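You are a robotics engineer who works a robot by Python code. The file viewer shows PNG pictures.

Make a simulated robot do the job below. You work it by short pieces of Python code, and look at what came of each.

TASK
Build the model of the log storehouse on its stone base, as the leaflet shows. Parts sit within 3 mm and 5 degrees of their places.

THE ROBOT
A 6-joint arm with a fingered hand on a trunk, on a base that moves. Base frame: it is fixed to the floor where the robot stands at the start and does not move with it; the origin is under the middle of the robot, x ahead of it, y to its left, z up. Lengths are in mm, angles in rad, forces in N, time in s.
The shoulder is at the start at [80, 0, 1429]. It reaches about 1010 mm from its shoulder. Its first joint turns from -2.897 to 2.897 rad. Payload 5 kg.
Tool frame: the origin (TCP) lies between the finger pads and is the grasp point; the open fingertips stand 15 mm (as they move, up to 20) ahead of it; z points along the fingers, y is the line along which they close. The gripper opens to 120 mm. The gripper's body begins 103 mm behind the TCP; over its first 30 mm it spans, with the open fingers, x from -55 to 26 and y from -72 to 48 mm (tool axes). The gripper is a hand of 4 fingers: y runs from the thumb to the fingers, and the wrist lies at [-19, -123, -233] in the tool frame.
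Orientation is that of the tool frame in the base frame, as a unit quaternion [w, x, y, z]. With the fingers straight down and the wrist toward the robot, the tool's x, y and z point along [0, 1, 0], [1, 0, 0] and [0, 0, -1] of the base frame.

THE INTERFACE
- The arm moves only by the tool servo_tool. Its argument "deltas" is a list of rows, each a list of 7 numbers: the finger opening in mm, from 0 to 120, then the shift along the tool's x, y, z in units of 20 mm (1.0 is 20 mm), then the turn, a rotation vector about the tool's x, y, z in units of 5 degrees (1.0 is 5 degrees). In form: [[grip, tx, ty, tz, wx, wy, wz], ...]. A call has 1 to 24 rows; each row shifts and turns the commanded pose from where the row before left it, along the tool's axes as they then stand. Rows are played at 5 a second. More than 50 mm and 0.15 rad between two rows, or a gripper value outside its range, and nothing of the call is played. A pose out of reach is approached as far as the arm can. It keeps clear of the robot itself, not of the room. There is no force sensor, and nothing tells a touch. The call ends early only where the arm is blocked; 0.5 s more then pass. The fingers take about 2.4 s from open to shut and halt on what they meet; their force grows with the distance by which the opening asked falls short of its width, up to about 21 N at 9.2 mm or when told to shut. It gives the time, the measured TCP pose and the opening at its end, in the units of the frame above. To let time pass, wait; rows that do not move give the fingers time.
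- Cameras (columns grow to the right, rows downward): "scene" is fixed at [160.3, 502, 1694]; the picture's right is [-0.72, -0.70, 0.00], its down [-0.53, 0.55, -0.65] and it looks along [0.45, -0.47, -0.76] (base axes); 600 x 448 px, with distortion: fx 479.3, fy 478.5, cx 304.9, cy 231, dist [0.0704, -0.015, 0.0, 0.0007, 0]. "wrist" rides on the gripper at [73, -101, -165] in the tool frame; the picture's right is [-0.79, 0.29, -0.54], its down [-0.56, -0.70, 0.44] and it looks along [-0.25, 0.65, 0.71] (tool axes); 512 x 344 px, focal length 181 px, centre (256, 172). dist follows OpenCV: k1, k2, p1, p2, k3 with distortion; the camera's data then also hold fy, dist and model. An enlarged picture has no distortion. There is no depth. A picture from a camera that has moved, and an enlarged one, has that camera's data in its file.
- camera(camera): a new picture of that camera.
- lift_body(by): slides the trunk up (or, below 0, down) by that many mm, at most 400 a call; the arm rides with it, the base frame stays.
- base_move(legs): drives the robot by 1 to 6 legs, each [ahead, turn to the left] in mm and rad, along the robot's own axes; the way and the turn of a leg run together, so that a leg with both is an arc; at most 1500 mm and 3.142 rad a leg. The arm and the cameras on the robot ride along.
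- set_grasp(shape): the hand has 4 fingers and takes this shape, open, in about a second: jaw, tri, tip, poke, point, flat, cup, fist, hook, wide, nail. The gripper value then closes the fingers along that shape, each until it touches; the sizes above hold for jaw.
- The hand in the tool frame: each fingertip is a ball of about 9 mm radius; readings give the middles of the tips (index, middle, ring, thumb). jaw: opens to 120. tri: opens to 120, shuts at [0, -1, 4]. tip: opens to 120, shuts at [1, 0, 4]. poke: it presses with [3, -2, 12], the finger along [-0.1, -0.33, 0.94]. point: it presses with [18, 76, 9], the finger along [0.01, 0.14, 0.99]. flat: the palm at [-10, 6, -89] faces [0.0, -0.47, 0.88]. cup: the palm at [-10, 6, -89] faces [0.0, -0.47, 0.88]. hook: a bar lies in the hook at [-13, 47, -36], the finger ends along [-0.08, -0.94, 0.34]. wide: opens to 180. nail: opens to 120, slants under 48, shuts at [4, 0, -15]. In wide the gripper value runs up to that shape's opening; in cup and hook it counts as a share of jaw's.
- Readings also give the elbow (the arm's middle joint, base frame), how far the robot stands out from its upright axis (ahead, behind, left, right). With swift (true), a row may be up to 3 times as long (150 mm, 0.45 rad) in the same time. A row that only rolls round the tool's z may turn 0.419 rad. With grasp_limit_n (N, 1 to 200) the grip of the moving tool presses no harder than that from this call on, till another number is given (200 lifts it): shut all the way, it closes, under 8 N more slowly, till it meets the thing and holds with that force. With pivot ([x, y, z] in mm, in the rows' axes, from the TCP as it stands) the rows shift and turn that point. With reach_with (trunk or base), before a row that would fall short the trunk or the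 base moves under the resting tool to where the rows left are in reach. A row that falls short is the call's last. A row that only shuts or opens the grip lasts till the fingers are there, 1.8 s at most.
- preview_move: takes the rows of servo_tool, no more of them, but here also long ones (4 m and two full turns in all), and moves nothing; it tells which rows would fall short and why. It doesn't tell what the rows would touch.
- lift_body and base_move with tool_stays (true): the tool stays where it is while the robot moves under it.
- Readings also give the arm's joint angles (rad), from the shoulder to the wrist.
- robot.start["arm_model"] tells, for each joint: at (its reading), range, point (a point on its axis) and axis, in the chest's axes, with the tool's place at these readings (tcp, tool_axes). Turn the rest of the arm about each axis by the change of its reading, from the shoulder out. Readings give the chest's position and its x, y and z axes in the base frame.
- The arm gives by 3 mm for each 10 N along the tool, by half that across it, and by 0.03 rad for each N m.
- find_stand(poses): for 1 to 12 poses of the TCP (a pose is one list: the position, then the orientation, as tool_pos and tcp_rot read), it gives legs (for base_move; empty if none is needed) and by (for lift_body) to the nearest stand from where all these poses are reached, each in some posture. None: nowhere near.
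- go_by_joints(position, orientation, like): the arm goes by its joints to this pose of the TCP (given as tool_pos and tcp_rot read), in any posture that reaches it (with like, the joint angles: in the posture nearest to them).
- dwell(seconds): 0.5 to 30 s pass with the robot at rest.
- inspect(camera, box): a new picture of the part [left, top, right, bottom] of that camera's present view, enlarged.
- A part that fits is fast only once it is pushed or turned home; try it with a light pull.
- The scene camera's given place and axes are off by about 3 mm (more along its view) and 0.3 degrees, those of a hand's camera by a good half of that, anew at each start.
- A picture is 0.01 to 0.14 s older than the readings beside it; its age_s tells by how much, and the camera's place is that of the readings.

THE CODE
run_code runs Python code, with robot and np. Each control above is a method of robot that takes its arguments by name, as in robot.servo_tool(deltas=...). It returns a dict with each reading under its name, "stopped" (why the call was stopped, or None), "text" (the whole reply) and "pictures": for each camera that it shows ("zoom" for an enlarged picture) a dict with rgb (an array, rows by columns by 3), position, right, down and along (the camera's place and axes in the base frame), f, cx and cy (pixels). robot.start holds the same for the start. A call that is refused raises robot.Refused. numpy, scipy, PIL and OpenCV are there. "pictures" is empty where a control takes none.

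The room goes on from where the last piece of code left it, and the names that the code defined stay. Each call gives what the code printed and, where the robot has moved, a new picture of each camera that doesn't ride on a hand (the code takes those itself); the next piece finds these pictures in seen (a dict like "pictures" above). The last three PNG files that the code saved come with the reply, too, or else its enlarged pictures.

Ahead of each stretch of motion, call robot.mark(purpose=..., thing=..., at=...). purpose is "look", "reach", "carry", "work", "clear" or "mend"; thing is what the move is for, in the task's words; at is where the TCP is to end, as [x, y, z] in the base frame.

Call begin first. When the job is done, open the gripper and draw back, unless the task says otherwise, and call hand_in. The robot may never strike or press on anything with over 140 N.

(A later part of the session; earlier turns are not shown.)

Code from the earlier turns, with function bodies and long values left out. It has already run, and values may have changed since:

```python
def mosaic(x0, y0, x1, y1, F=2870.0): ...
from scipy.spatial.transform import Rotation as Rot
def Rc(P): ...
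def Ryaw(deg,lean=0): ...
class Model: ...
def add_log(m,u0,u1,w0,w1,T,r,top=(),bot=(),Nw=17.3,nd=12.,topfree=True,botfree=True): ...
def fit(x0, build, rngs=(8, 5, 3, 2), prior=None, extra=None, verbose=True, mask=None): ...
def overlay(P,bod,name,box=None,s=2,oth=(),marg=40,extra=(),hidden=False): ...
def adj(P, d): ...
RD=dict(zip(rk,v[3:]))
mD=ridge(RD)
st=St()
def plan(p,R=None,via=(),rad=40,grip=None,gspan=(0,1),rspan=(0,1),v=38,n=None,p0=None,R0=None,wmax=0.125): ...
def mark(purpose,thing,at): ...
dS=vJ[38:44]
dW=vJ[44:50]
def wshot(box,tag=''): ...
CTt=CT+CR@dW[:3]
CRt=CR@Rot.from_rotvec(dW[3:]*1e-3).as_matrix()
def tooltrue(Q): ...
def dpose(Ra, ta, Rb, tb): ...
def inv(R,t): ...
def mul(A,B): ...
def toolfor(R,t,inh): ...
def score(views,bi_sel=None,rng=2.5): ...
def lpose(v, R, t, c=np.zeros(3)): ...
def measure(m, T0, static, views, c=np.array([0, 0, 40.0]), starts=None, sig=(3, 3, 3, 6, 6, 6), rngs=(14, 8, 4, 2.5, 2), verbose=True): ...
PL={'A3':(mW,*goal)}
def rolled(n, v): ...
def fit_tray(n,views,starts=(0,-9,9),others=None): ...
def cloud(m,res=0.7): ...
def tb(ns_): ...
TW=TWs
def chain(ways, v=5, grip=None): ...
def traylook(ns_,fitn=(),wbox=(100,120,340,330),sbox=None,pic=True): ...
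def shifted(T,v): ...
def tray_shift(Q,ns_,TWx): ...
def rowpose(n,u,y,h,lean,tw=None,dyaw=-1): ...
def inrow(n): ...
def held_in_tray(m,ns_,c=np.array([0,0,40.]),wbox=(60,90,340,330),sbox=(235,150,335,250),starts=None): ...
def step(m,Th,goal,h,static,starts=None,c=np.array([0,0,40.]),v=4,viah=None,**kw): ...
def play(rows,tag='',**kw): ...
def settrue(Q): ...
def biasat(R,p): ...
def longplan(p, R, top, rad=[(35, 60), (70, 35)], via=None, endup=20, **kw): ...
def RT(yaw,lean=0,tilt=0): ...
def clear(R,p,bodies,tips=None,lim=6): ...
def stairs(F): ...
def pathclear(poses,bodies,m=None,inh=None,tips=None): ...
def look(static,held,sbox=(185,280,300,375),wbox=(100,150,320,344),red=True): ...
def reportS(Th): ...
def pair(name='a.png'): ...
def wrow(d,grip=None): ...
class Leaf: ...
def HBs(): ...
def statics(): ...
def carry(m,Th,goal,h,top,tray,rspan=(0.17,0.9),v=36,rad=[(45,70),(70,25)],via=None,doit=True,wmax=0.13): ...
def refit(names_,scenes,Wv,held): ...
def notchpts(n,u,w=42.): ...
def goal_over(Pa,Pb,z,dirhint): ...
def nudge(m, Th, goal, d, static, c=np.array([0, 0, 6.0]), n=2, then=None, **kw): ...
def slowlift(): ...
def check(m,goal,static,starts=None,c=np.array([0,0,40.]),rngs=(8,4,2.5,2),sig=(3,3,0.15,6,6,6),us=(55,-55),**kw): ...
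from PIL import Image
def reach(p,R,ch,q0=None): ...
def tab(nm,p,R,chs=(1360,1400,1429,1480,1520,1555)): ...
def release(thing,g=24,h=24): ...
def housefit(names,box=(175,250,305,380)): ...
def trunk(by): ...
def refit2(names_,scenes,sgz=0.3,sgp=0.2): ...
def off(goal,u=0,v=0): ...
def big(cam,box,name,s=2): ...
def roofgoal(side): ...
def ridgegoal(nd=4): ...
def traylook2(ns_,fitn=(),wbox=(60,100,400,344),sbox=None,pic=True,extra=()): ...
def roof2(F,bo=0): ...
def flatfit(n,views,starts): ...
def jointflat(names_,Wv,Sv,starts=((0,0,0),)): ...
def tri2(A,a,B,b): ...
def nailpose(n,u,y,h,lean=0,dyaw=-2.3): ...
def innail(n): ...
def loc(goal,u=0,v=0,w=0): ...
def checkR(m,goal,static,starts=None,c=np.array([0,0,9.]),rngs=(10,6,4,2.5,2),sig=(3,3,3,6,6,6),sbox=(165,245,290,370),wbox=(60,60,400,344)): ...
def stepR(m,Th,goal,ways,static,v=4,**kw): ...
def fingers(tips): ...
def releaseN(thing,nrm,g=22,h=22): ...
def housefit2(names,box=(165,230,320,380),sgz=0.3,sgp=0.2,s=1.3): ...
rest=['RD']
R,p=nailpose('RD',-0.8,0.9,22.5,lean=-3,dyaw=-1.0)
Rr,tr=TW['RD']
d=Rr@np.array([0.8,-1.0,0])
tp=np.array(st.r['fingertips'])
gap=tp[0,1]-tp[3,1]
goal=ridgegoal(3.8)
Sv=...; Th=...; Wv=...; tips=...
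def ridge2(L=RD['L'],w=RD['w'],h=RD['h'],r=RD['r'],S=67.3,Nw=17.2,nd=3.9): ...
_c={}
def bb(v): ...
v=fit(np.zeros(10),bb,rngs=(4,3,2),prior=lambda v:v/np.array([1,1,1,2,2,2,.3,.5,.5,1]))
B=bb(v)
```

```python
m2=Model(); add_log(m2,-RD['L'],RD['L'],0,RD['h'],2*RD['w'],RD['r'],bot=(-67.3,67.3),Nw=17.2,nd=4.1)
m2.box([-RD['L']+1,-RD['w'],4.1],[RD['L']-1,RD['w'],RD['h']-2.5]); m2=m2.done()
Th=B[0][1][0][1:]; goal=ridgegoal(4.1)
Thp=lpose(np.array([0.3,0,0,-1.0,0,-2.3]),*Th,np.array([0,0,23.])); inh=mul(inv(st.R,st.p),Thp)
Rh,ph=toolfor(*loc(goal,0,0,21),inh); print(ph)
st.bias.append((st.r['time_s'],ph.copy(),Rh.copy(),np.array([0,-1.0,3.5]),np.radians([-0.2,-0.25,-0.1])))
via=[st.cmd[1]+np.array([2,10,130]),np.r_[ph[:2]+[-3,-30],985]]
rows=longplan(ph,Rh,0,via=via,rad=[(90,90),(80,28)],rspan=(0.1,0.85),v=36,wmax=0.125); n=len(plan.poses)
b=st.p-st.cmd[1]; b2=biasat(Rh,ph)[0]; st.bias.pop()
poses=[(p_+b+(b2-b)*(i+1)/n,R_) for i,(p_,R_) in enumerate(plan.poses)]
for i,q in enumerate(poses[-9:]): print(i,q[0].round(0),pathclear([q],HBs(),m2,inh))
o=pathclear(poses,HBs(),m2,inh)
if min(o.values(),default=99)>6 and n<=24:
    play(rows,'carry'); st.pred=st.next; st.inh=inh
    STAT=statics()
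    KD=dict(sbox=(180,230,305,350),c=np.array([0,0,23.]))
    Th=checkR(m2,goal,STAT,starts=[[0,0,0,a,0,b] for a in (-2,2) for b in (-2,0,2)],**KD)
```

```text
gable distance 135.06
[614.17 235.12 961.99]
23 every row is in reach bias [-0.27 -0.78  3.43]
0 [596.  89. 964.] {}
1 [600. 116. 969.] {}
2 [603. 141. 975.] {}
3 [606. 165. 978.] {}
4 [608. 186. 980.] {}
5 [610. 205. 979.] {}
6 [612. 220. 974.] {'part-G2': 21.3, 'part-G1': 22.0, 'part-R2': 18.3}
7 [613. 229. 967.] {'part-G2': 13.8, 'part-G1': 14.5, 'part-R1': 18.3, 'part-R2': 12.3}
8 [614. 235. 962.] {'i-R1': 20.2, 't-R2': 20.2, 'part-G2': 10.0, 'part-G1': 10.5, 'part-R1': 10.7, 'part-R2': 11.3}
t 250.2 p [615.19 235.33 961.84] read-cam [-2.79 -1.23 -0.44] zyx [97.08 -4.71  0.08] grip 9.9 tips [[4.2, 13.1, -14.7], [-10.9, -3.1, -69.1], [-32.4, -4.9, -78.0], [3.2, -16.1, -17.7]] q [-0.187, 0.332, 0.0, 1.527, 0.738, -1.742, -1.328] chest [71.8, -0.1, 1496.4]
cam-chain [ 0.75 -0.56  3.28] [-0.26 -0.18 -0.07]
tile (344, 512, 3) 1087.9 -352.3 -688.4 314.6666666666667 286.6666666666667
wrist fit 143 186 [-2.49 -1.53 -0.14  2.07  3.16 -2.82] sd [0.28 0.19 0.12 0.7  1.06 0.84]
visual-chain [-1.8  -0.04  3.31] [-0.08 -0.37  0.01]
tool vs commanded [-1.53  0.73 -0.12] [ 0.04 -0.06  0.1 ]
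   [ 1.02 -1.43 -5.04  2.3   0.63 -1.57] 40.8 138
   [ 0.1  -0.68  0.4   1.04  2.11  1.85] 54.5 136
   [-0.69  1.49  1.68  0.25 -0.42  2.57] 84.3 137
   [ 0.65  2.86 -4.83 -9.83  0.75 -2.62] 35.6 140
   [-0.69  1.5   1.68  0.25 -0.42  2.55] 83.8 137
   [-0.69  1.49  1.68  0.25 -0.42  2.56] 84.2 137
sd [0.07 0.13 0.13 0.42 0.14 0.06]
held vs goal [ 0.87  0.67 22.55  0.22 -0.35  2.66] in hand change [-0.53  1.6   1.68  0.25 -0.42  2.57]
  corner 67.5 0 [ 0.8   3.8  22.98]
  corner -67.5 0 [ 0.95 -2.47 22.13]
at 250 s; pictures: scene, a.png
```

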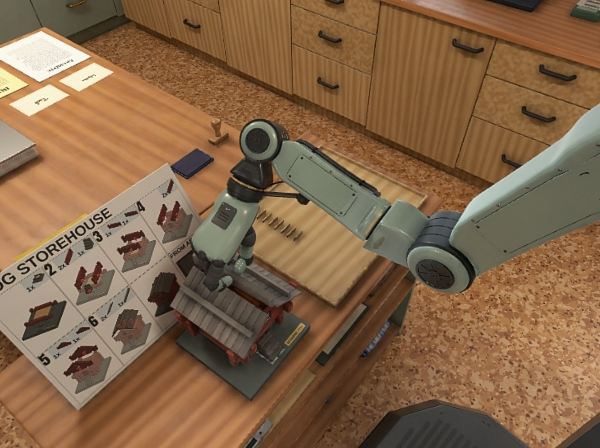

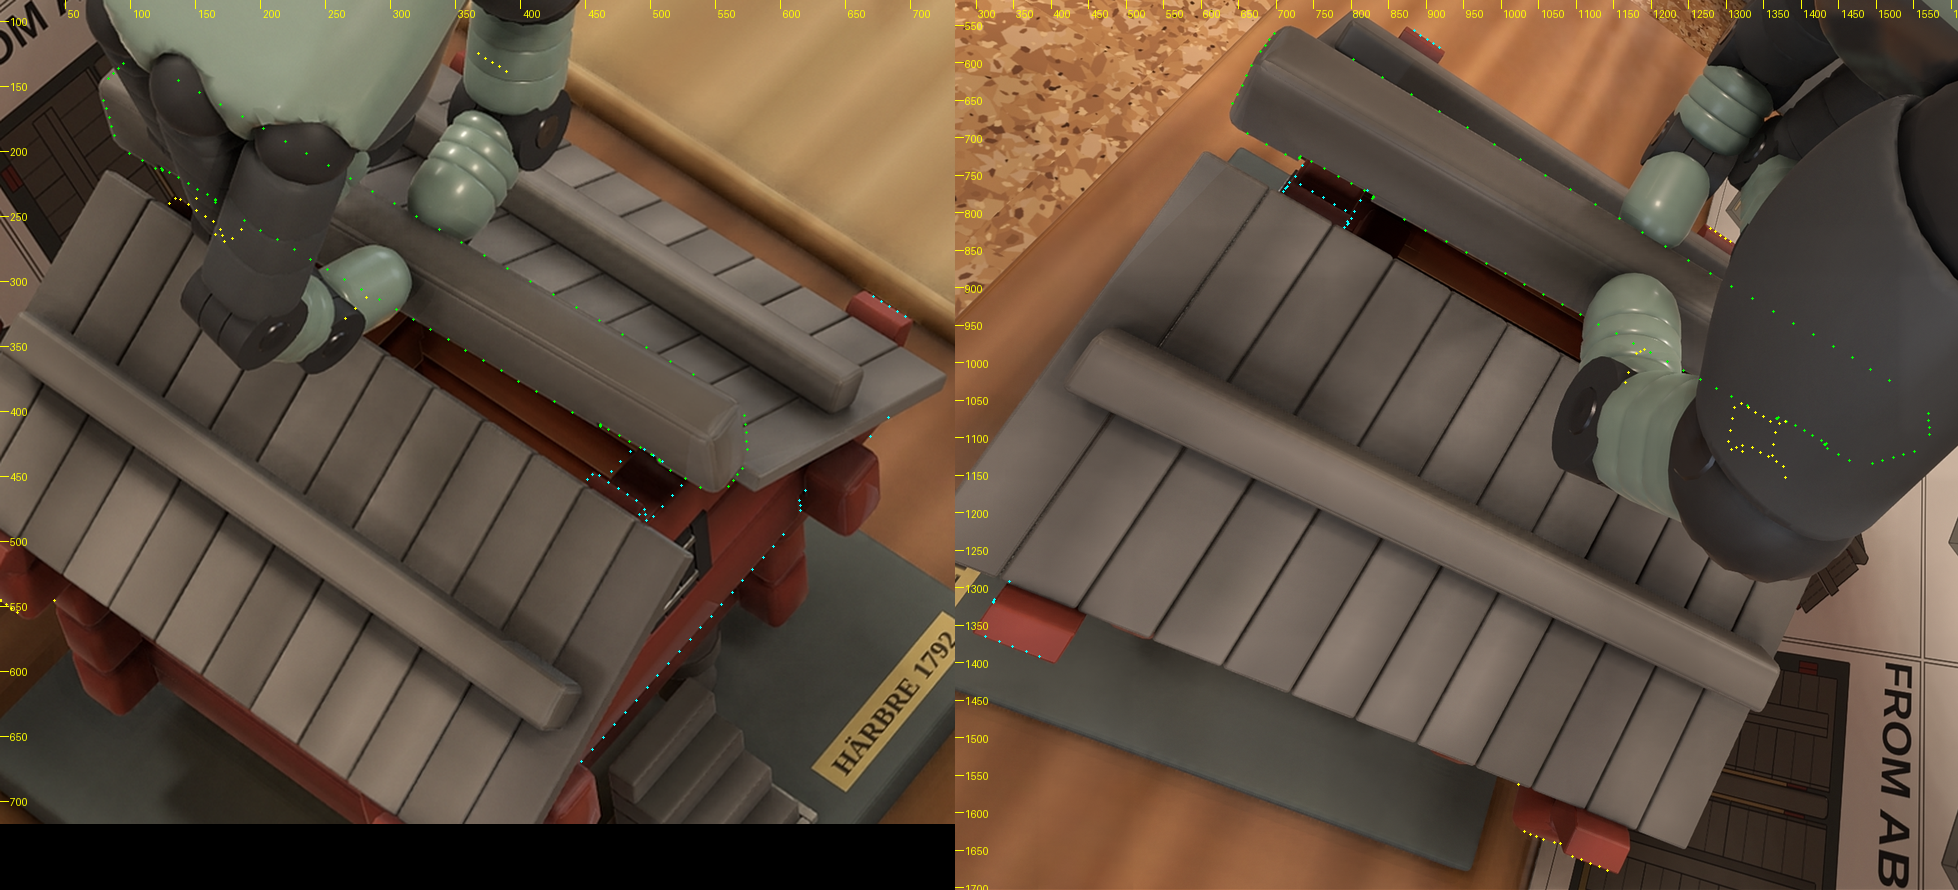

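```python
ROOF=[PL[k] for k in ('R1','R2','G1','G2')]
def fitD(Th,Sv,Wv,starts=((0,0,0,0,0,0),),pic=True):
    c=np.array([0,0,23.]); best=None
    for s0 in starts:
        def b(v):
            B=(m2,*lpose(v[6:],*Th,c)); return [(adj(Wv,v[:6]),[B]+ROOF,[]),(Sv,[B],ROOF)]
        v=fit(np.r_[np.zeros(6),s0]+1e-3,b,rngs=(6,4,3,2),prior=lambda v:v/np.r_[2,2,2,3,3,3,3,3,3,3,3,3]*0.6,verbose=False); s_,k=score(b(v),[0]); print(v,round(s_),k)
        if best is None or s_>best[0]: best=(s_,v,fit.sd)
    v=best[1]; print('sd',best[2][6:]); Wv=adj(Wv,v[:6]); Th=lpose(v[6:],*Th,c); settrue(Wv); st.Wv=Wv
    print('held vs goal',dpose(*Th,*goal))
    for u in (67.5,-67.5): print('  notch',u,goal[0].T@(Th[1]+Th[0]@np.array([u,0,4.])-goal[1])-[u,0,4])
    tips=np.array(st.r['fingertips'])@st.R.T+st.p; print('tips',((tips-Th[1])@Th[0])[[0,3]].ravel())
    if pic:
        br=lambda Q:{**{k:x for k,x in Q.items() if k!='g'},'rgb':(255*(Q['rgb']/255.)**0.7).astype(np.uint8)}
        overlay(br(Sv),[(m2,*Th)],'t1.png',oth=ROOF,s=1.9,marg=25); overlay(br(Wv),[(m2,*Th)],'t2.png',oth=ROOF,s=1.2,box=[600,480,1350,1050]); pair()
    return Th
Th=fitD(Th,st.Sv,st.Wv,[(0,0,0,0,0,0),(0,-1,-1.5,0,0,0),(0.7,0,-1,0,0.4,0),(0,-0.7,0,2,0,0)])
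```

```text
[ 1.67 -1.28  0.68 -5.48 -7.83 -1.12 -0.19 -0.27  0.84 -0.44  0.35  0.15] 87 138
[ 1.67 -1.28  0.68 -5.48 -7.83 -1.12 -0.19 -0.27  0.84 -0.44  0.34  0.15] 87 138
[ 1.67 -1.28  0.68 -5.48 -7.83 -1.12 -0.19 -0.27  0.84 -0.44  0.35  0.15] 87 138
[ 1.67 -1.28  0.68 -5.48 -7.83 -1.12 -0.19 -0.27  0.84 -0.44  0.35  0.15] 87 138
sd [0.09 0.12 0.13 0.43 0.12 0.06]
visual-chain [-1.73  0.42  3.2 ] [-0.61 -0.26  0.1 ]
held vs goal [ 0.56  0.2  23.39 -0.23 -0.02  2.81]
  notch 67.5 [ 0.48  3.52 23.41]
  notch -67.5 [ 0.64 -3.09 23.37]
tips [ -1.89 -15.6   20.46  -1.08  13.74  21.35]
at 250 s; pictures: a.png
```

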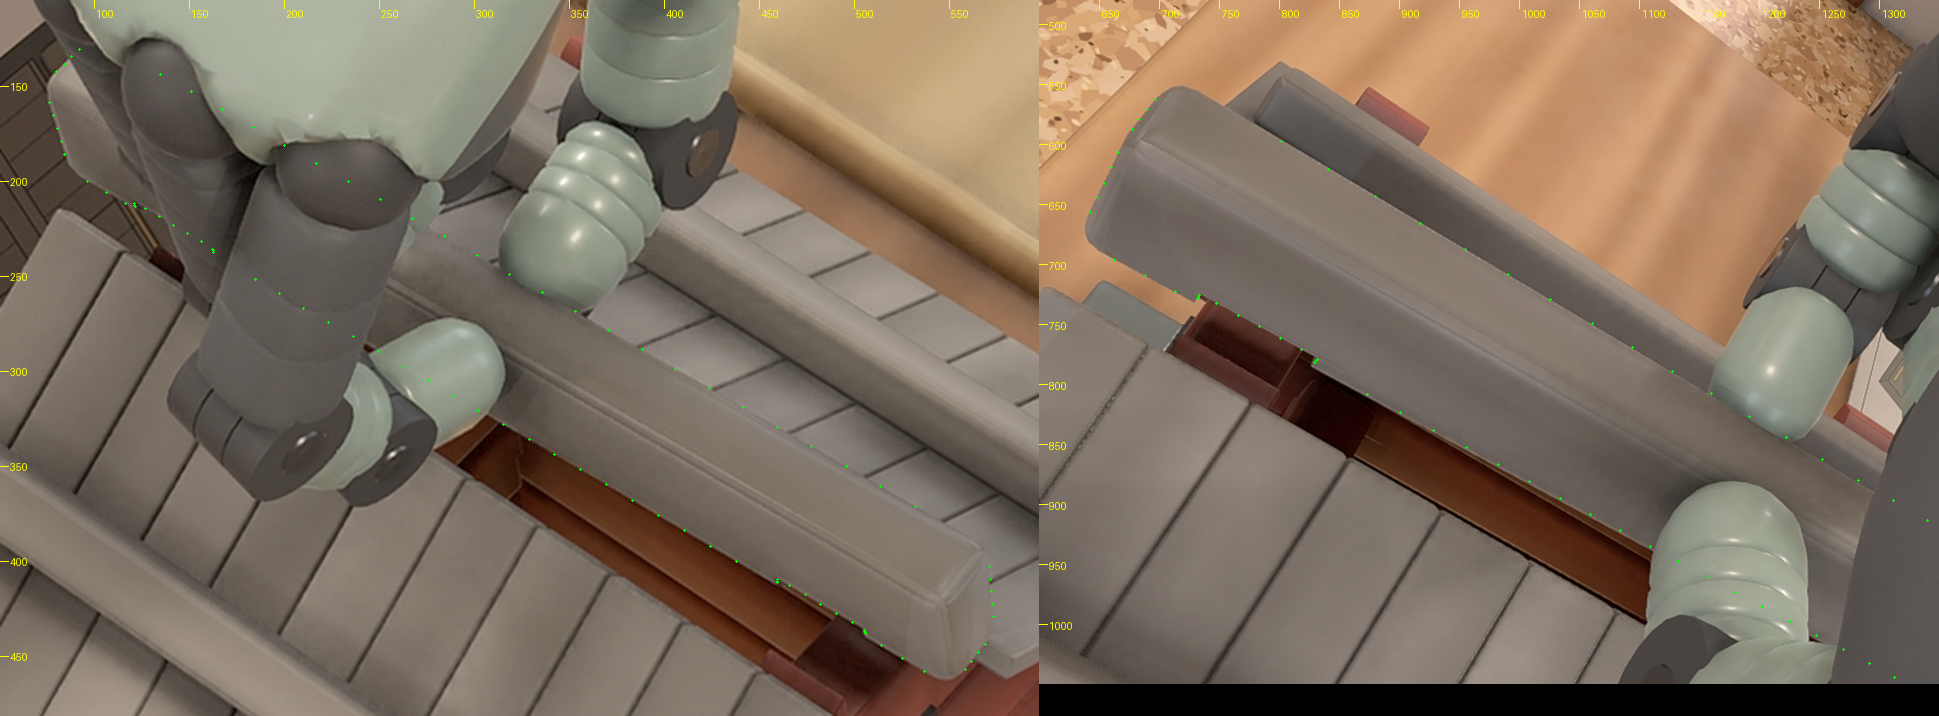

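```python
def checkD(inh,starts=((0,0,0,0,0,0),(0,0,0,0,0,-2))):
    Sv=adj(mosaic(180,230,305,350),dS); P=wshot((60,60,400,344)); P['k']=1.4
    held=[(m2,*mul(st.pred,inh))]; best=None; Rn,pn=st.pred; Rq=Rn@CRt; pq=pn+Rn@CTt
    for w0 in [dW,np.r_[Rc(P).T@(pq-P['position']),1e3*Rot.from_matrix(Rc(P).T@Rq).as_rotvec()]]:
        b=lambda w:[(adj(P,w),ROOF,held)]
        w=fit(w0,b,rngs=(12,6,3,2),prior=lambda w:(w-dW)/np.array([2,2,2,4,4,4.]),verbose=False); s_,n=score(b(w))
        if best is None or s_>best[0]: best=(s_,n,w)
    print('wrist fit',round(best[0]),best[1],best[2]-dW); Wv=adj(P,best[2]); p_,R_=tooltrue(Wv)
    print('tool vs commanded',p_-st.pred[1],np.degrees(Rot.from_matrix(R_@st.pred[0].T).as_rotvec()))
    st.Sv=Sv; Th=fitD(mul((R_,p_),inh),Sv,Wv,starts); print('in hand change',dpose(*mul(inv(st.R,st.p),Th),*inh)); return Th
def stepD(Th,ways,v=3.5):
    inh=mul(inv(st.R,st.p),Th); play(chain([toolfor(*loc(goal,*w),inh) for w in ways],v=v)); return checkD(inh)
Th=stepD(Th,[(0.3,0,18),(0.3,0,11.5)])
```

```text
t 251.4 p [614.56 233.4  950.32] read-cam [-0.06  0.5  -0.52] zyx [94.16 -4.68  0.05] grip 9.9 tips [[4.2, 13.1, -14.7], [-10.9, -3.1, -69.1], [-32.4, -4.9, -78.0], [3.2, -16.1, -17.7]] q [-0.185, 0.311, 0.0, 1.525, 0.73, -1.693, -1.307] chest [71.8, -0.2, 1496.4]
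cam-chain [-0.26 -2.64  3.67] [-0.05 -0.18 -0.18]
tile (344, 512, 3) 1087.9 -352.3 -688.4 314.6666666666667 286.6666666666667
wrist fit 163 200 [ 1.13 -2.44  1.86 -1.24 -3.67 -2.12]
tool vs commanded [ 0.82 -0.13  0.65] [ 0.36  0.1  -0.14]
[ 0.31 -0.13  0.08 -0.6  -1.38  0.03 -0.1   0.01 -0.28  0.64 -0.25 -0.12] 90 137
[ 0.23 -0.12  0.07 -0.55 -1.11 -0.01 -0.02  0.57 -0.68 -3.08 -0.41 -0.61] 56 139
sd [0.08 0.13 0.16 0.41 0.15 0.06]
visual-chain [-0.83  0.21  3.83] [-0.33 -0.12 -0.02]
held vs goal [-0.48  0.47 11.85  0.27 -0.3  -0.25]
  notch 67.5 [-0.51  0.15 12.21]
  notch -67.5 [-0.5   0.75 11.5 ]
tips [ -1.81 -15.7   20.89  -1.07  13.65  21.49]
in hand change [ 0.03  0.3  -0.27  0.57 -0.2  -0.13]
at 251 s; pictures: scene, a.png
```

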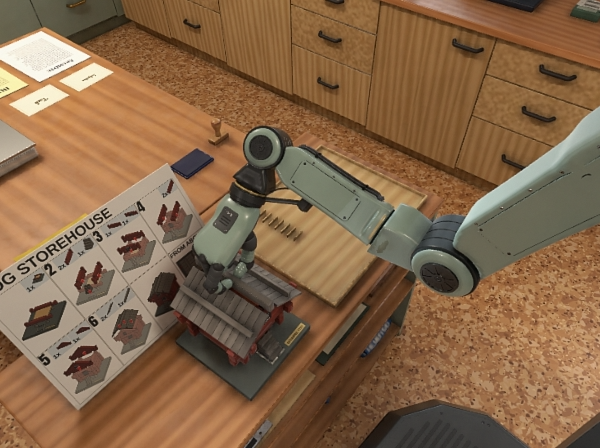

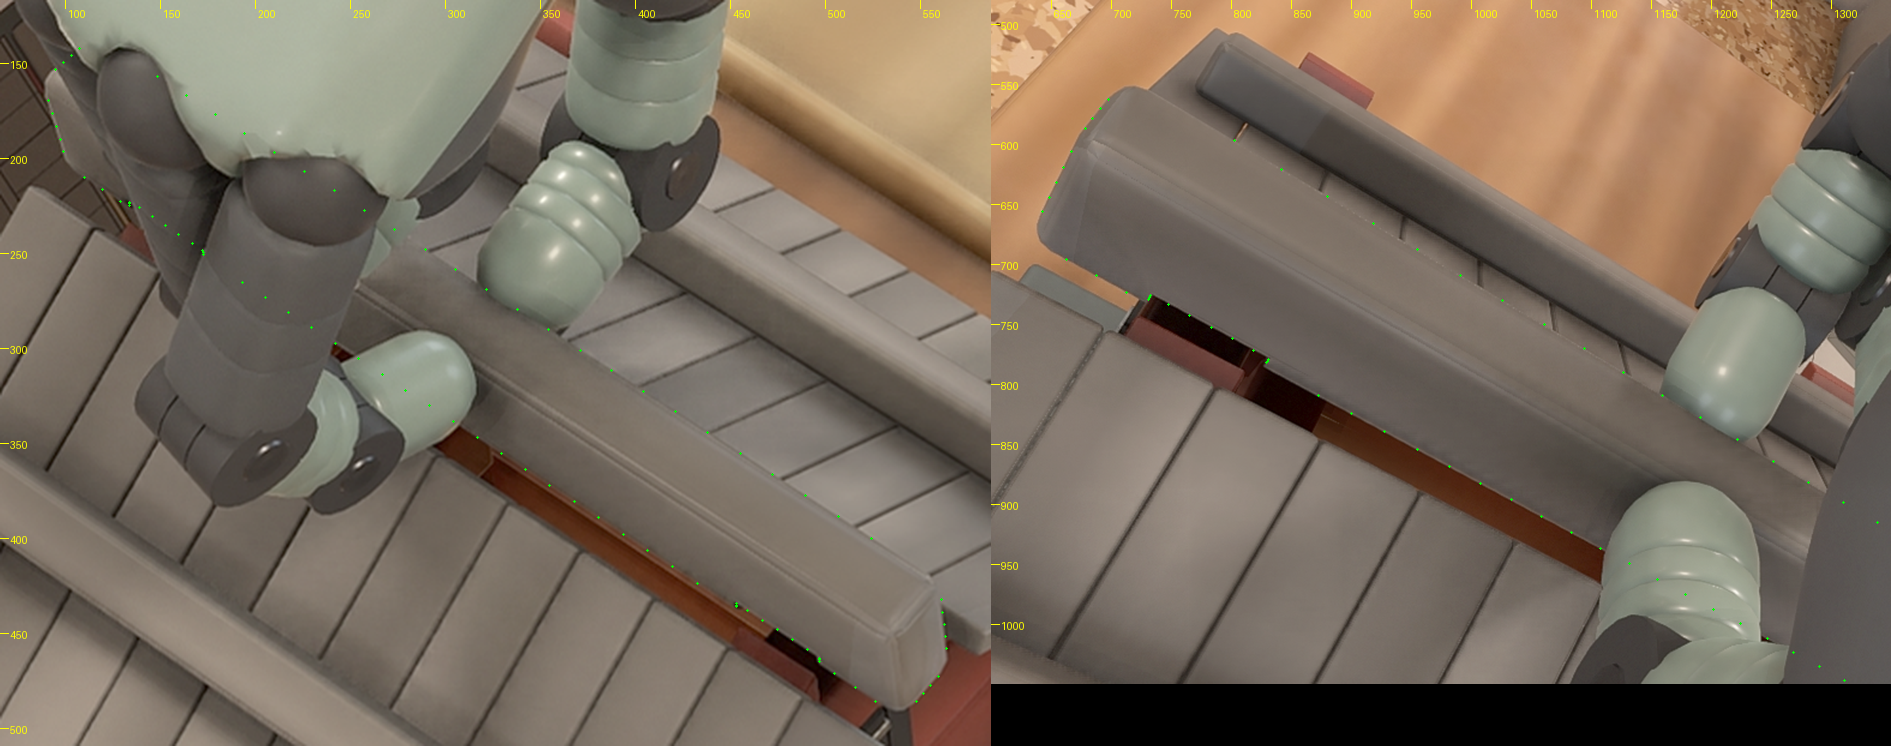

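```python
Th=stepD(Th,[(-0.2,0.1,10.3),(-0.2,0.1,5.0)],v=2.8)
```

```text
t 252.5 p [614.54 235.18 943.8 ] read-cam [-1.34 -0.88  0.6 ] zyx [94.18 -5.03 -0.26] grip 8.9 tips [[4.2, 13.1, -14.7], [-10.9, -3.1, -69.1], [-32.4, -4.9, -78.0], [3.2, -16.1, -17.7]] q [-0.183, 0.304, 0.0, 1.513, 0.731, -1.674, -1.325] chest [71.8, -0.2, 1496.4]
cam-chain [ 0.11 -1.22  3.95] [ 0.   -0.2  -0.44]
tile (344, 512, 3) 1087.9 -352.3 -688.4 314.6666666666667 286.6666666666667
wrist fit 164 201 [-0.08 -1.72  1.07 -0.86 -2.57 -3.69]
tool vs commanded [-0.15  0.18 -0.02] [ 0.16 -0.16 -0.24]
[ 0.28 -0.11  0.03 -0.47 -1.23 -0.02 -0.03 -0.56  0.26  1.63  0.21 -0.03] 76 132
[-0.15 -0.06  0.01 -0.22  0.42 -0.65  0.06  1.03 -0.22 -1.02 -0.47 -1.3 ] 57 134
sd [0.08 0.11 0.16 0.4  0.16 0.06]
visual-chain [-0.94  0.38  3.82] [-0.23 -0.24 -0.24]
held vs goal [-0.19 -0.04  5.22  1.49  0.39 -0.27]
  notch 67.5 [-0.17 -0.46  4.76]
  notch -67.5 [-0.17  0.17  5.68]
tips [ -1.79 -15.25  21.06  -1.08  14.11  20.86]
in hand change [-0.09  0.12  0.25  1.57  0.25 -0.05]
at 252 s; pictures: scene, a.png
```

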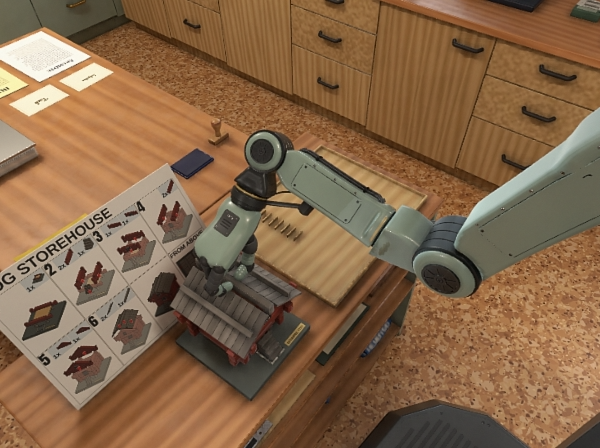

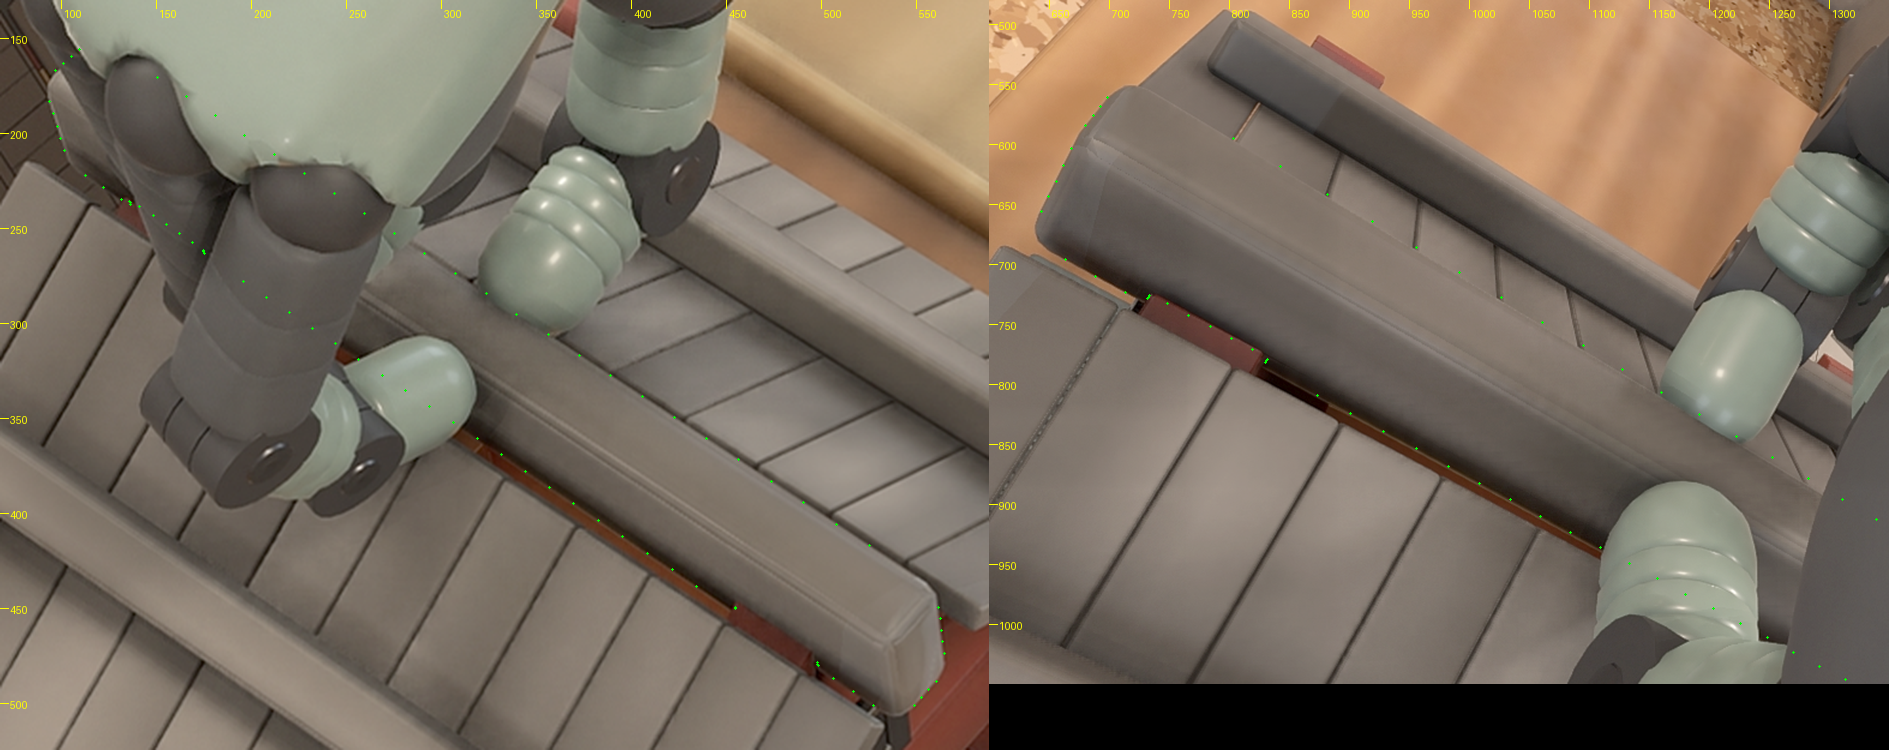

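```python
inh=mul(inv(st.R,st.p),Th)
play(chain([(st.R,st.p+[0,0,-3.0])],v=1.6))
Th=checkD(inh,starts=((0,0,0,0,0,0),(0,0,0.7,-1.5,0,0)))
```

```text
t 253.1 p [614.45 235.38 941.78] read-cam [-2.05 -1.38 -1.18] zyx [94.21 -5.05 -0.28] grip 8.9 tips [[4.2, 13.1, -14.7], [-10.9, -3.1, -69.1], [-32.4, -4.9, -78.0], [3.2, -16.1, -17.7]] q [-0.185, 0.304, 0.0, 1.508, 0.731, -1.669, -1.328] chest [71.8, -0.2, 1496.4]
cam-chain [ 0.03 -1.03  4.93] [ 0.03 -0.22 -0.41]
tile (344, 512, 3) 1087.9 -352.3 -688.4 314.6666666666667 286.6666666666667
wrist fit 166 201 [ 0.1  -1.81  1.06 -1.56 -2.41 -3.72]
tool vs commanded [0.08 0.17 1.08] [ 0.06 -0.08 -0.02]
[ 0.33 -0.14  0.04 -0.58 -1.45  0.03 -0.05  0.01  0.07  0.09 -0.18  0.25] 74 117
[ 0.33 -0.14  0.04 -0.58 -1.45  0.04 -0.05  0.01  0.07  0.09 -0.18  0.25] 74 117
sd [0.08 0.11 0.16 0.41 0.16 0.07]
visual-chain [-0.84  0.57  4.93] [-0.24 -0.28 -0.23]
held vs goal [-0.28 -0.16  3.36  1.53  0.29 -0.04]
  notch 67.5 [-0.26 -0.31  3.02]
  notch -67.5 [-0.26 -0.22  3.69]
tips [ -1.85 -15.3   21.04  -1.01  14.06  20.83]
in hand change [ 0.04  0.06  0.03  0.02 -0.13  0.23]
at 253 s; pictures: scene, a.png
```

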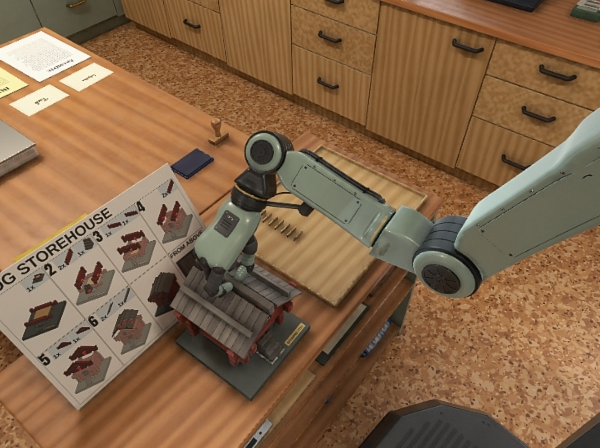

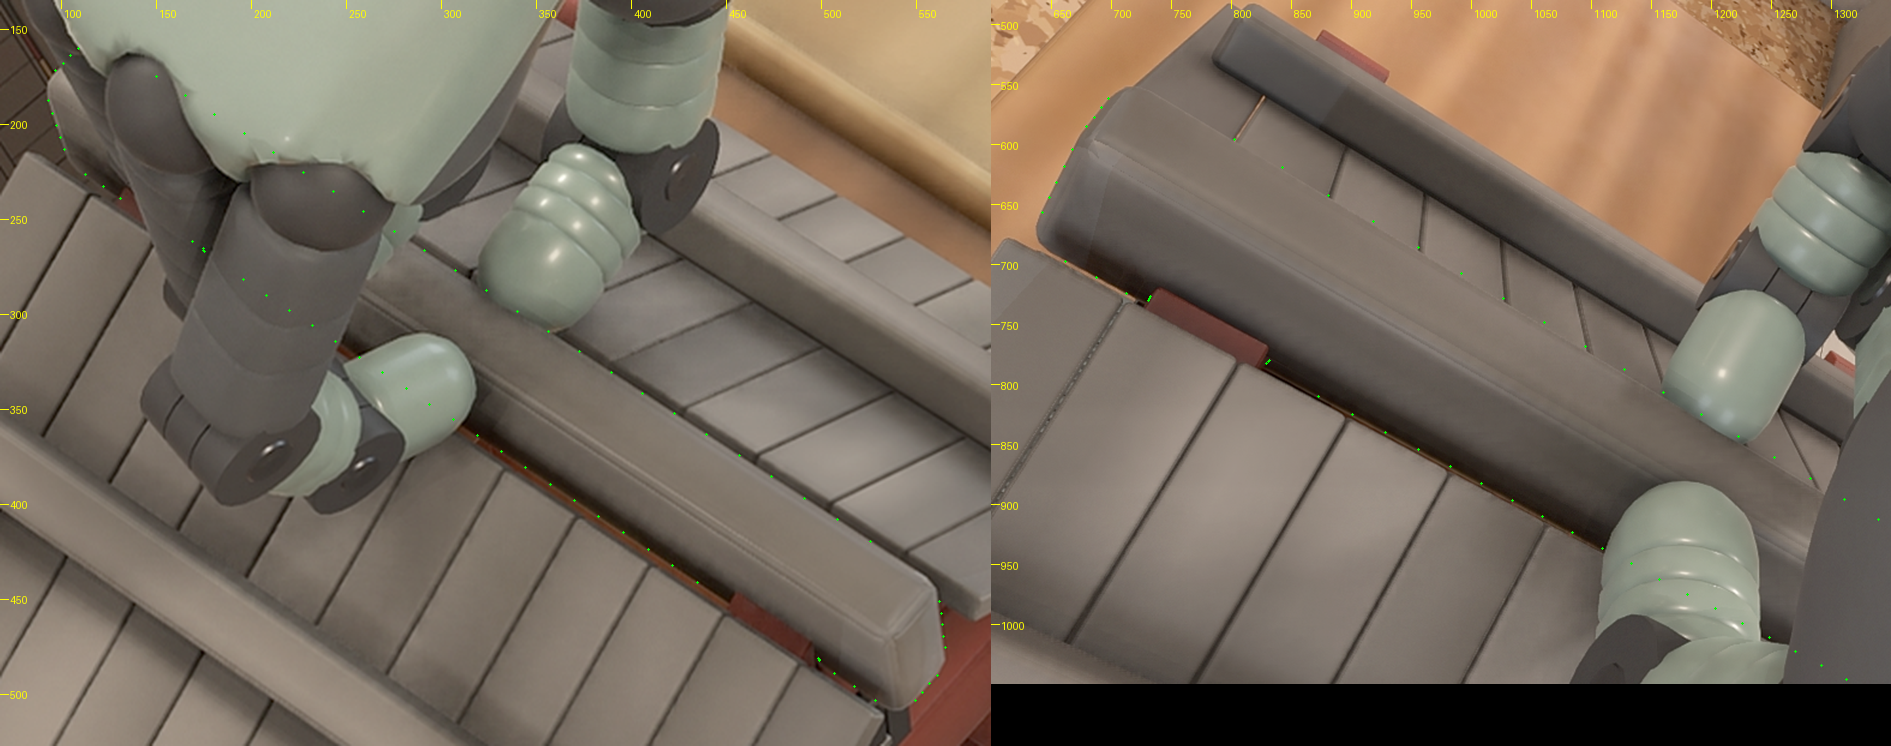

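```python
print(clear(st.R,st.p,{k:PL[k] for k in ('R1','R2')}))
keep=(st.R.copy(),st.p.copy())
mark('clear','ridge beam (step 6)',st.p+[0,0,1])
play([[16.5,0,0,0,0,0,0],[16.5,*(st.R.T@np.array([0,0,0.8])/20),0,0,0],[16.5,0,0,0,0,0,0]],'open')
st.R,st.p=keep; st.pred=(keep[0],keep[1]+[0,0,0.3])
inh=mul(inv(*st.pred),goal)
Th=checkD(inh,starts=((0,0,0,0,0,0),(0,0,2,0,0,0),(0,0,4,0,0,0),(0,0,2,0,1.6,0),(0,0,2,0,-1.6,0)))
```

```text
{'i-R1': 0.3, 't-R2': -0.0}
t 254.8 p [615.57 235.79 942.36] read-cam [-2.17 -1.99 -0.76] zyx [94.34 -5.07 -0.31] grip 17.2 tips [[4.8, 18.1, -13.8], [-11.1, -3.5, -57.0], [-33.5, -8.4, -66.0], [3.0, -19.9, -17.3]] q [-0.185, 0.304, 0.0, 1.51, 0.731, -1.67, -1.326] chest [71.7, -0.2, 1496.4]
cam-chain [ 1.15 -0.62  4.72] [ 0.05 -0.25 -0.29]
tile (344, 512, 3) 1087.9 -352.3 -688.4 314.6666666666667 286.6666666666667
wrist fit 165 200 [-0.95 -2.63  0.63 -3.29 -1.62 -1.95]
tool vs commanded [-0.03  0.02  0.28] [ 0.07 -0.06 -0.04]
[ 0.17 -0.11  0.04 -0.52 -0.77 -0.03 -0.06 -0.29 -0.51  1.05  0.68  0.15] 63 98
[-0.01 -0.08  0.03 -0.34 -0.12 -0.39  0.18 -0.99  1.18  1.05  0.39 -0.05] 63 114
[ 0.16 -0.1   0.04 -0.46 -0.71  0.03 -0.34  2.47  0.84 -9.79  0.   -0.03] 68 117
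[ 0.18 -0.12  0.04 -0.53 -0.8  -0.03 -0.04 -0.29 -0.4   0.98  0.8   0.15] 64 98
[-0.01 -0.08  0.03 -0.34 -0.12 -0.39  0.18 -0.99  1.18  1.04  0.4  -0.05] 63 114
sd [0.09 0.13 0.16 0.41 0.19 0.09]
visual-chain [-0.85  0.61  4.71] [-0.21 -0.31 -0.27]
held vs goal [-0.32 -1.47  1.44 -9.85  0.07 -0.07]
  notch 67.5 [-0.32 -0.87  1.3 ]
  notch -67.5 [-0.32 -0.7   1.46]
tips [ -1.43 -23.25  18.95  -0.84  14.33  25.8 ]
in hand change [-0.33 -1.42  1.17 -9.83  0.03 -0.03]
at 255 s; pictures: scene, a.png
```

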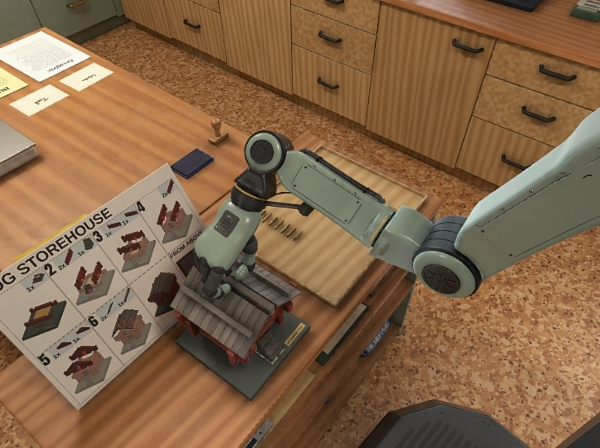

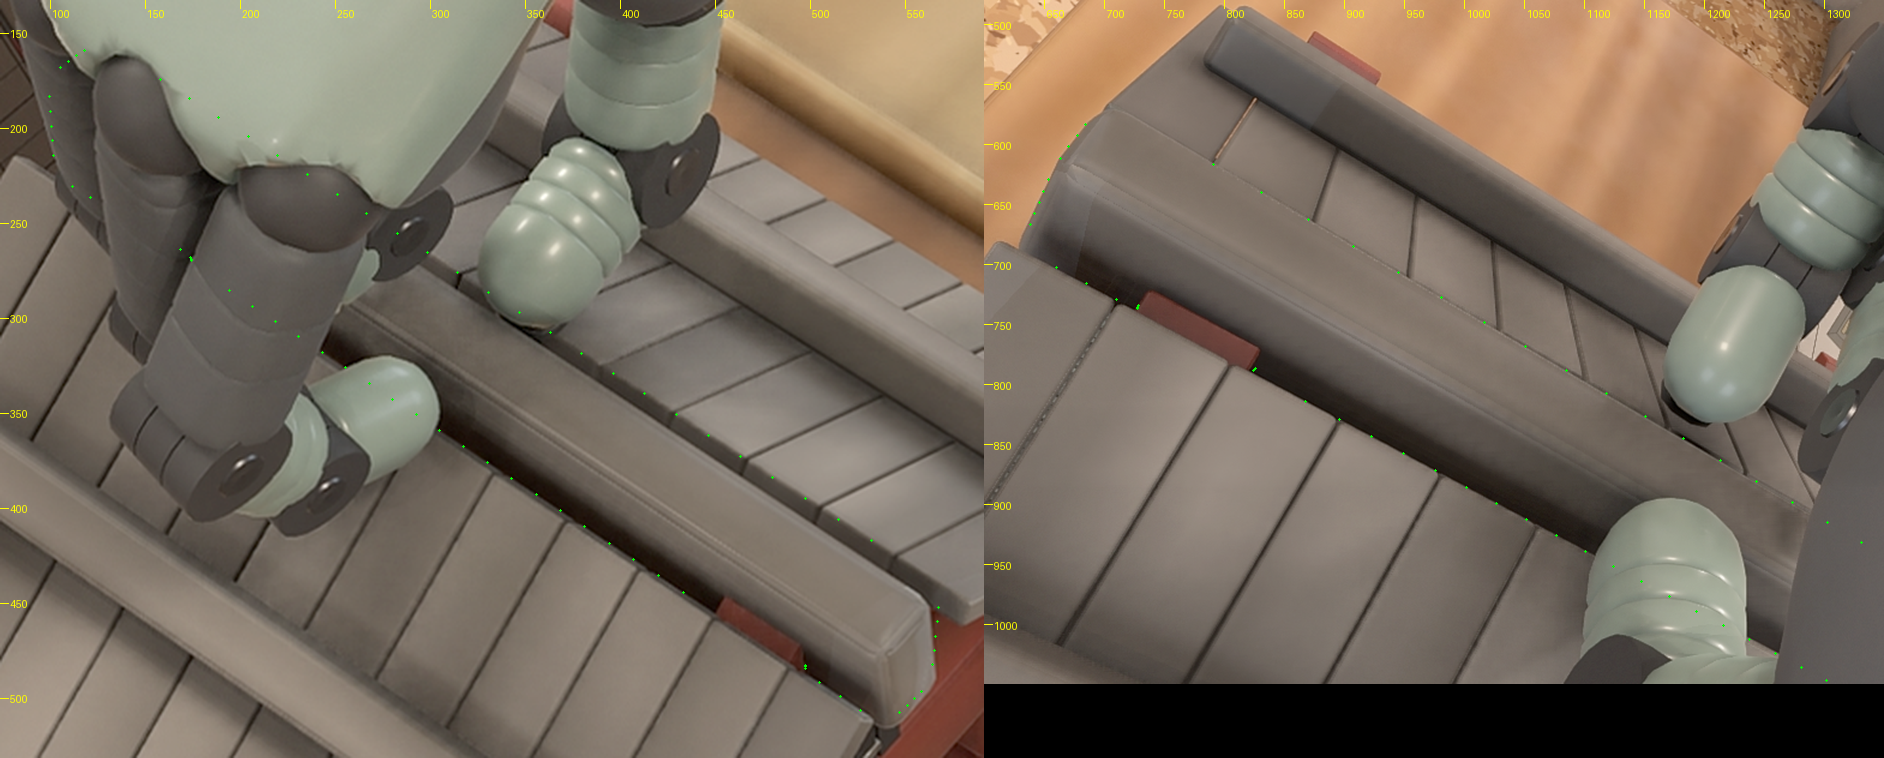

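```python
import copy
m3=copy.copy(m2); k_=m2.P[:,2]>9
for a in ('P','Dv','n1','n2','r'): setattr(m3,a,getattr(m2,a)[k_])
Sv,Wv=st.Sv,st.Wv
for s0 in ((0,0,0,0,0,0),(0,0,2,0,0,0),(0,0,4,0,0,0)):
    T=measure(m3,goal,ROOF,[Sv,Wv],c=np.array([0,0,4.]),starts=[s0],sig=(3,1,3,1,3,2),rngs=(8,5,3,2),verbose=True)
print(dpose(*T,*goal))
br=lambda Q:{**{k:x for k,x in Q.items() if k!='g'},'rgb':(255*(Q['rgb']/255.)**0.7).astype(np.uint8)}
overlay(br(Sv),[(m3,*goal)],'t1.png',oth=ROOF,s=3.5,box=[380,350,600,540]); overlay(br(Wv),[(m3,*goal)],'t2.png',oth=ROOF,s=2.2,box=[600,530,980,840]); pair()
```

```text
[-0.28 -0.37 -0.28 -0.52  0.77  0.07] 38.0 55
sd [0.09 0.44 0.24 1.62 0.24 0.1 ]
   [-0.29 -0.38 -0.25 -0.58  0.8   0.06] 37.2 55
sd [0.09 0.44 0.24 1.62 0.25 0.1 ]
   [-0.92  0.26  4.96 -0.05  0.69  0.25] 26.3 55
sd [0.13 0.46 0.24 1.7  0.28 0.11]
[-0.97  0.26  4.96 -0.05  0.69  0.25]
at 255 s; pictures: a.png
```

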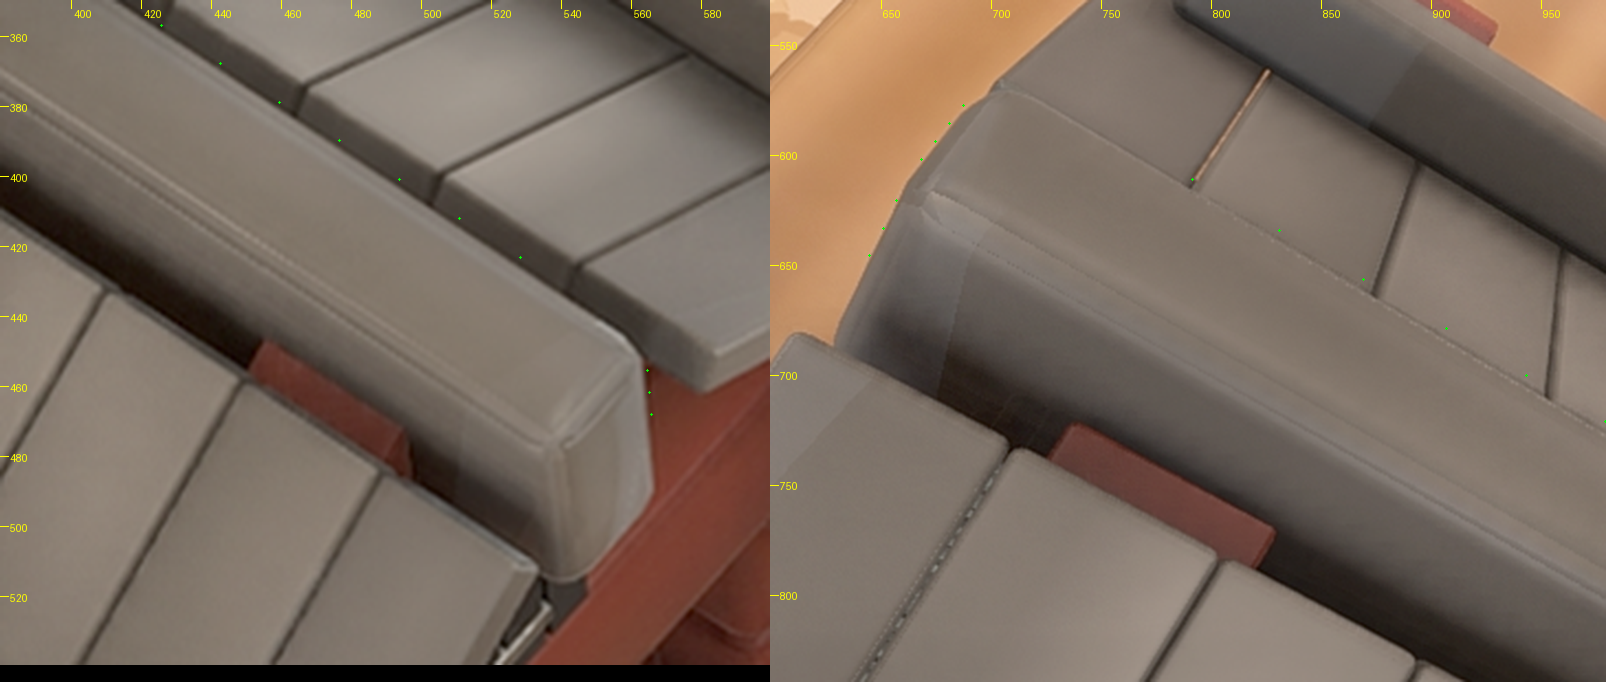

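```python
PL['RD']=(m2,*goal)
pend=np.array([600,70,1010.])
mark('clear','ridge beam (step 6)',pend)
rows=plan(pend,st.cmd[0],via=[st.cmd[1]+np.array([0,0,66])],rad=[(34,70)],p0=st.cmd[1],R0=st.cmd[0],v=26,grip=70,gspan=(0.14,1))
txt=robot.preview_move(deltas=rows.tolist())['text']; print(len(rows),txt.split('\n')[0])
for q,row in zip(plan.poses,rows): print(q[0].round(0),round(row[0]))
if 'every row is in reach' in txt:
    play(np.r_[rows,[[70,0,0,0,0,0,0]]],'draw back')
    SH=adj(mosaic(165,230,320,380),dS)
    for s0 in ((0,0,0,0,0,0),(0,0,0,0,1,0),(0,0,2,0,0,0)):
        T=measure(m3,goal,ROOF,[SH],c=np.array([0,0,4.]),starts=[s0],sig=(1,1,3,1,3,2),rngs=(5,3,2),verbose=True)
    overlay(br(SH),[(m2,*goal)],'z1.png',oth=ROOF,s=2.4,box=[180,170,720,560])
```

```text
12 would fall short: row 10, 11 (row 10: joint 5 at its end (1 is at the shoulder); short by 4.0 mm and 0.0 rad; the last pose is in reach with the trunk moved by 50.0 mm; with reach_with the robot looks for a place from which the rows are in reach)
[614. 236. 945.] 16
[614. 236. 959.] 16
[614. 236. 976.] 19
[613. 223. 993.] 25
[ 611.  202. 1002.] 32
[ 609.  178. 1006.] 39
[ 607.  153. 1007.] 46
[ 605.  130. 1008.] 53
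[ 603.  109. 1009.] 59
[ 602.   91. 1009.] 64
[ 601.   78. 1010.] 68
[ 600.   70. 1010.] 70
at 255 s; pictures: scene
```

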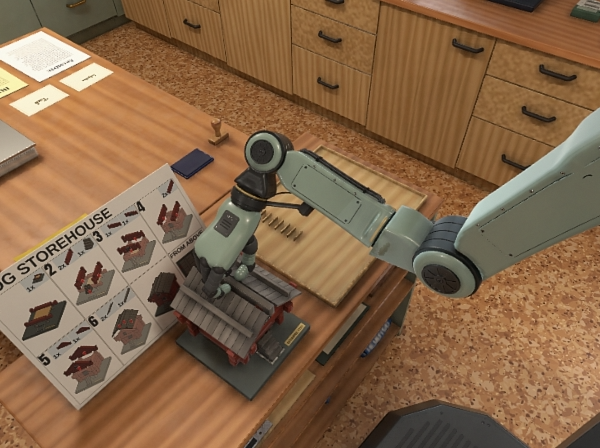

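```python
pend=np.array([600,75,995.])
mark('clear','ridge beam (step 6)',pend)
rows=plan(pend,Ryaw(78,-5),via=[st.cmd[1]+np.array([0,0,58])],rad=[(28,70)],p0=st.cmd[1],R0=st.cmd[0],v=26,grip=70,gspan=(0.14,1),rspan=(0.2,1))
txt=robot.preview_move(deltas=rows.tolist())['text']; print(len(rows),txt.split('\n')[0])
for q,row in zip(plan.poses,rows): print(q[0].round(0),round(row[0]))
if 'every row is in reach' in txt:
    play(np.r_[rows,[[70,0,0,0,0,0,0]]],'draw back')
    SH=adj(mosaic(165,230,320,380),dS)
    for s0 in ((0,0,0,0,0,0),(0,0,0,0,1,0),(0,0,2,0,0,0)):
        T=measure(m3,goal,ROOF,[SH],c=np.array([0,0,4.]),starts=[s0],sig=(1,1,3,1,3,2),rngs=(5,3,2),verbose=True)
    overlay(br(SH),[(m2,*goal)],'z1.png',oth=ROOF,s=2.4,box=[180,170,720,560])
    Image.fromarray(st.W['rgb']).resize((1024,688)).save('z2.png')
```

```text
11 every row is in reach
[614. 236. 946.] 16
[614. 236. 960.] 16
[614. 233. 979.] 21
[612. 214. 990.] 27
[610. 189. 995.] 35
[608. 164. 995.] 43
[606. 139. 995.] 50
[604. 117. 995.] 57
[602.  98. 995.] 63
[601.  83. 995.] 67
[600.  75. 995.] 70
t 257.7 p [598.41  73.13 998.22] read-cam [-1.31 -0.43 -0.62] zyx [77.89 -5.11 -0.38] grip 67.2 tips [[-0.4, 44.3, 2.8], [-11.3, -3.9, -56.0], [-33.4, -8.0, -65.0], [0.2, -44.7, 2.5]] q [0.168, 0.192, 0.0, 1.834, 0.777, -1.869, -1.227] chest [71.7, -0.2, 1496.4]
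cam-chain [-1.59 -1.87  3.22] [ 0.02 -0.39 -0.15]
   [ 0.02 -0.11 -0.28  0.11  0.05 -0.35] 32.9 34
sd [1.41 1.19 2.52 1.69 0.46 0.21]
   [ 0.03 -0.11 -0.28  0.11  0.05 -0.35] 32.9 34
sd [1.41 1.19 2.52 1.69 0.46 0.21]
   [ 0.03 -0.11 -0.27  0.12  0.04 -0.36] 32.9 34
sd [1.41 1.19 2.52 1.69 0.46 0.21]
at 258 s; pictures: scene, z1.png, z2.png
```

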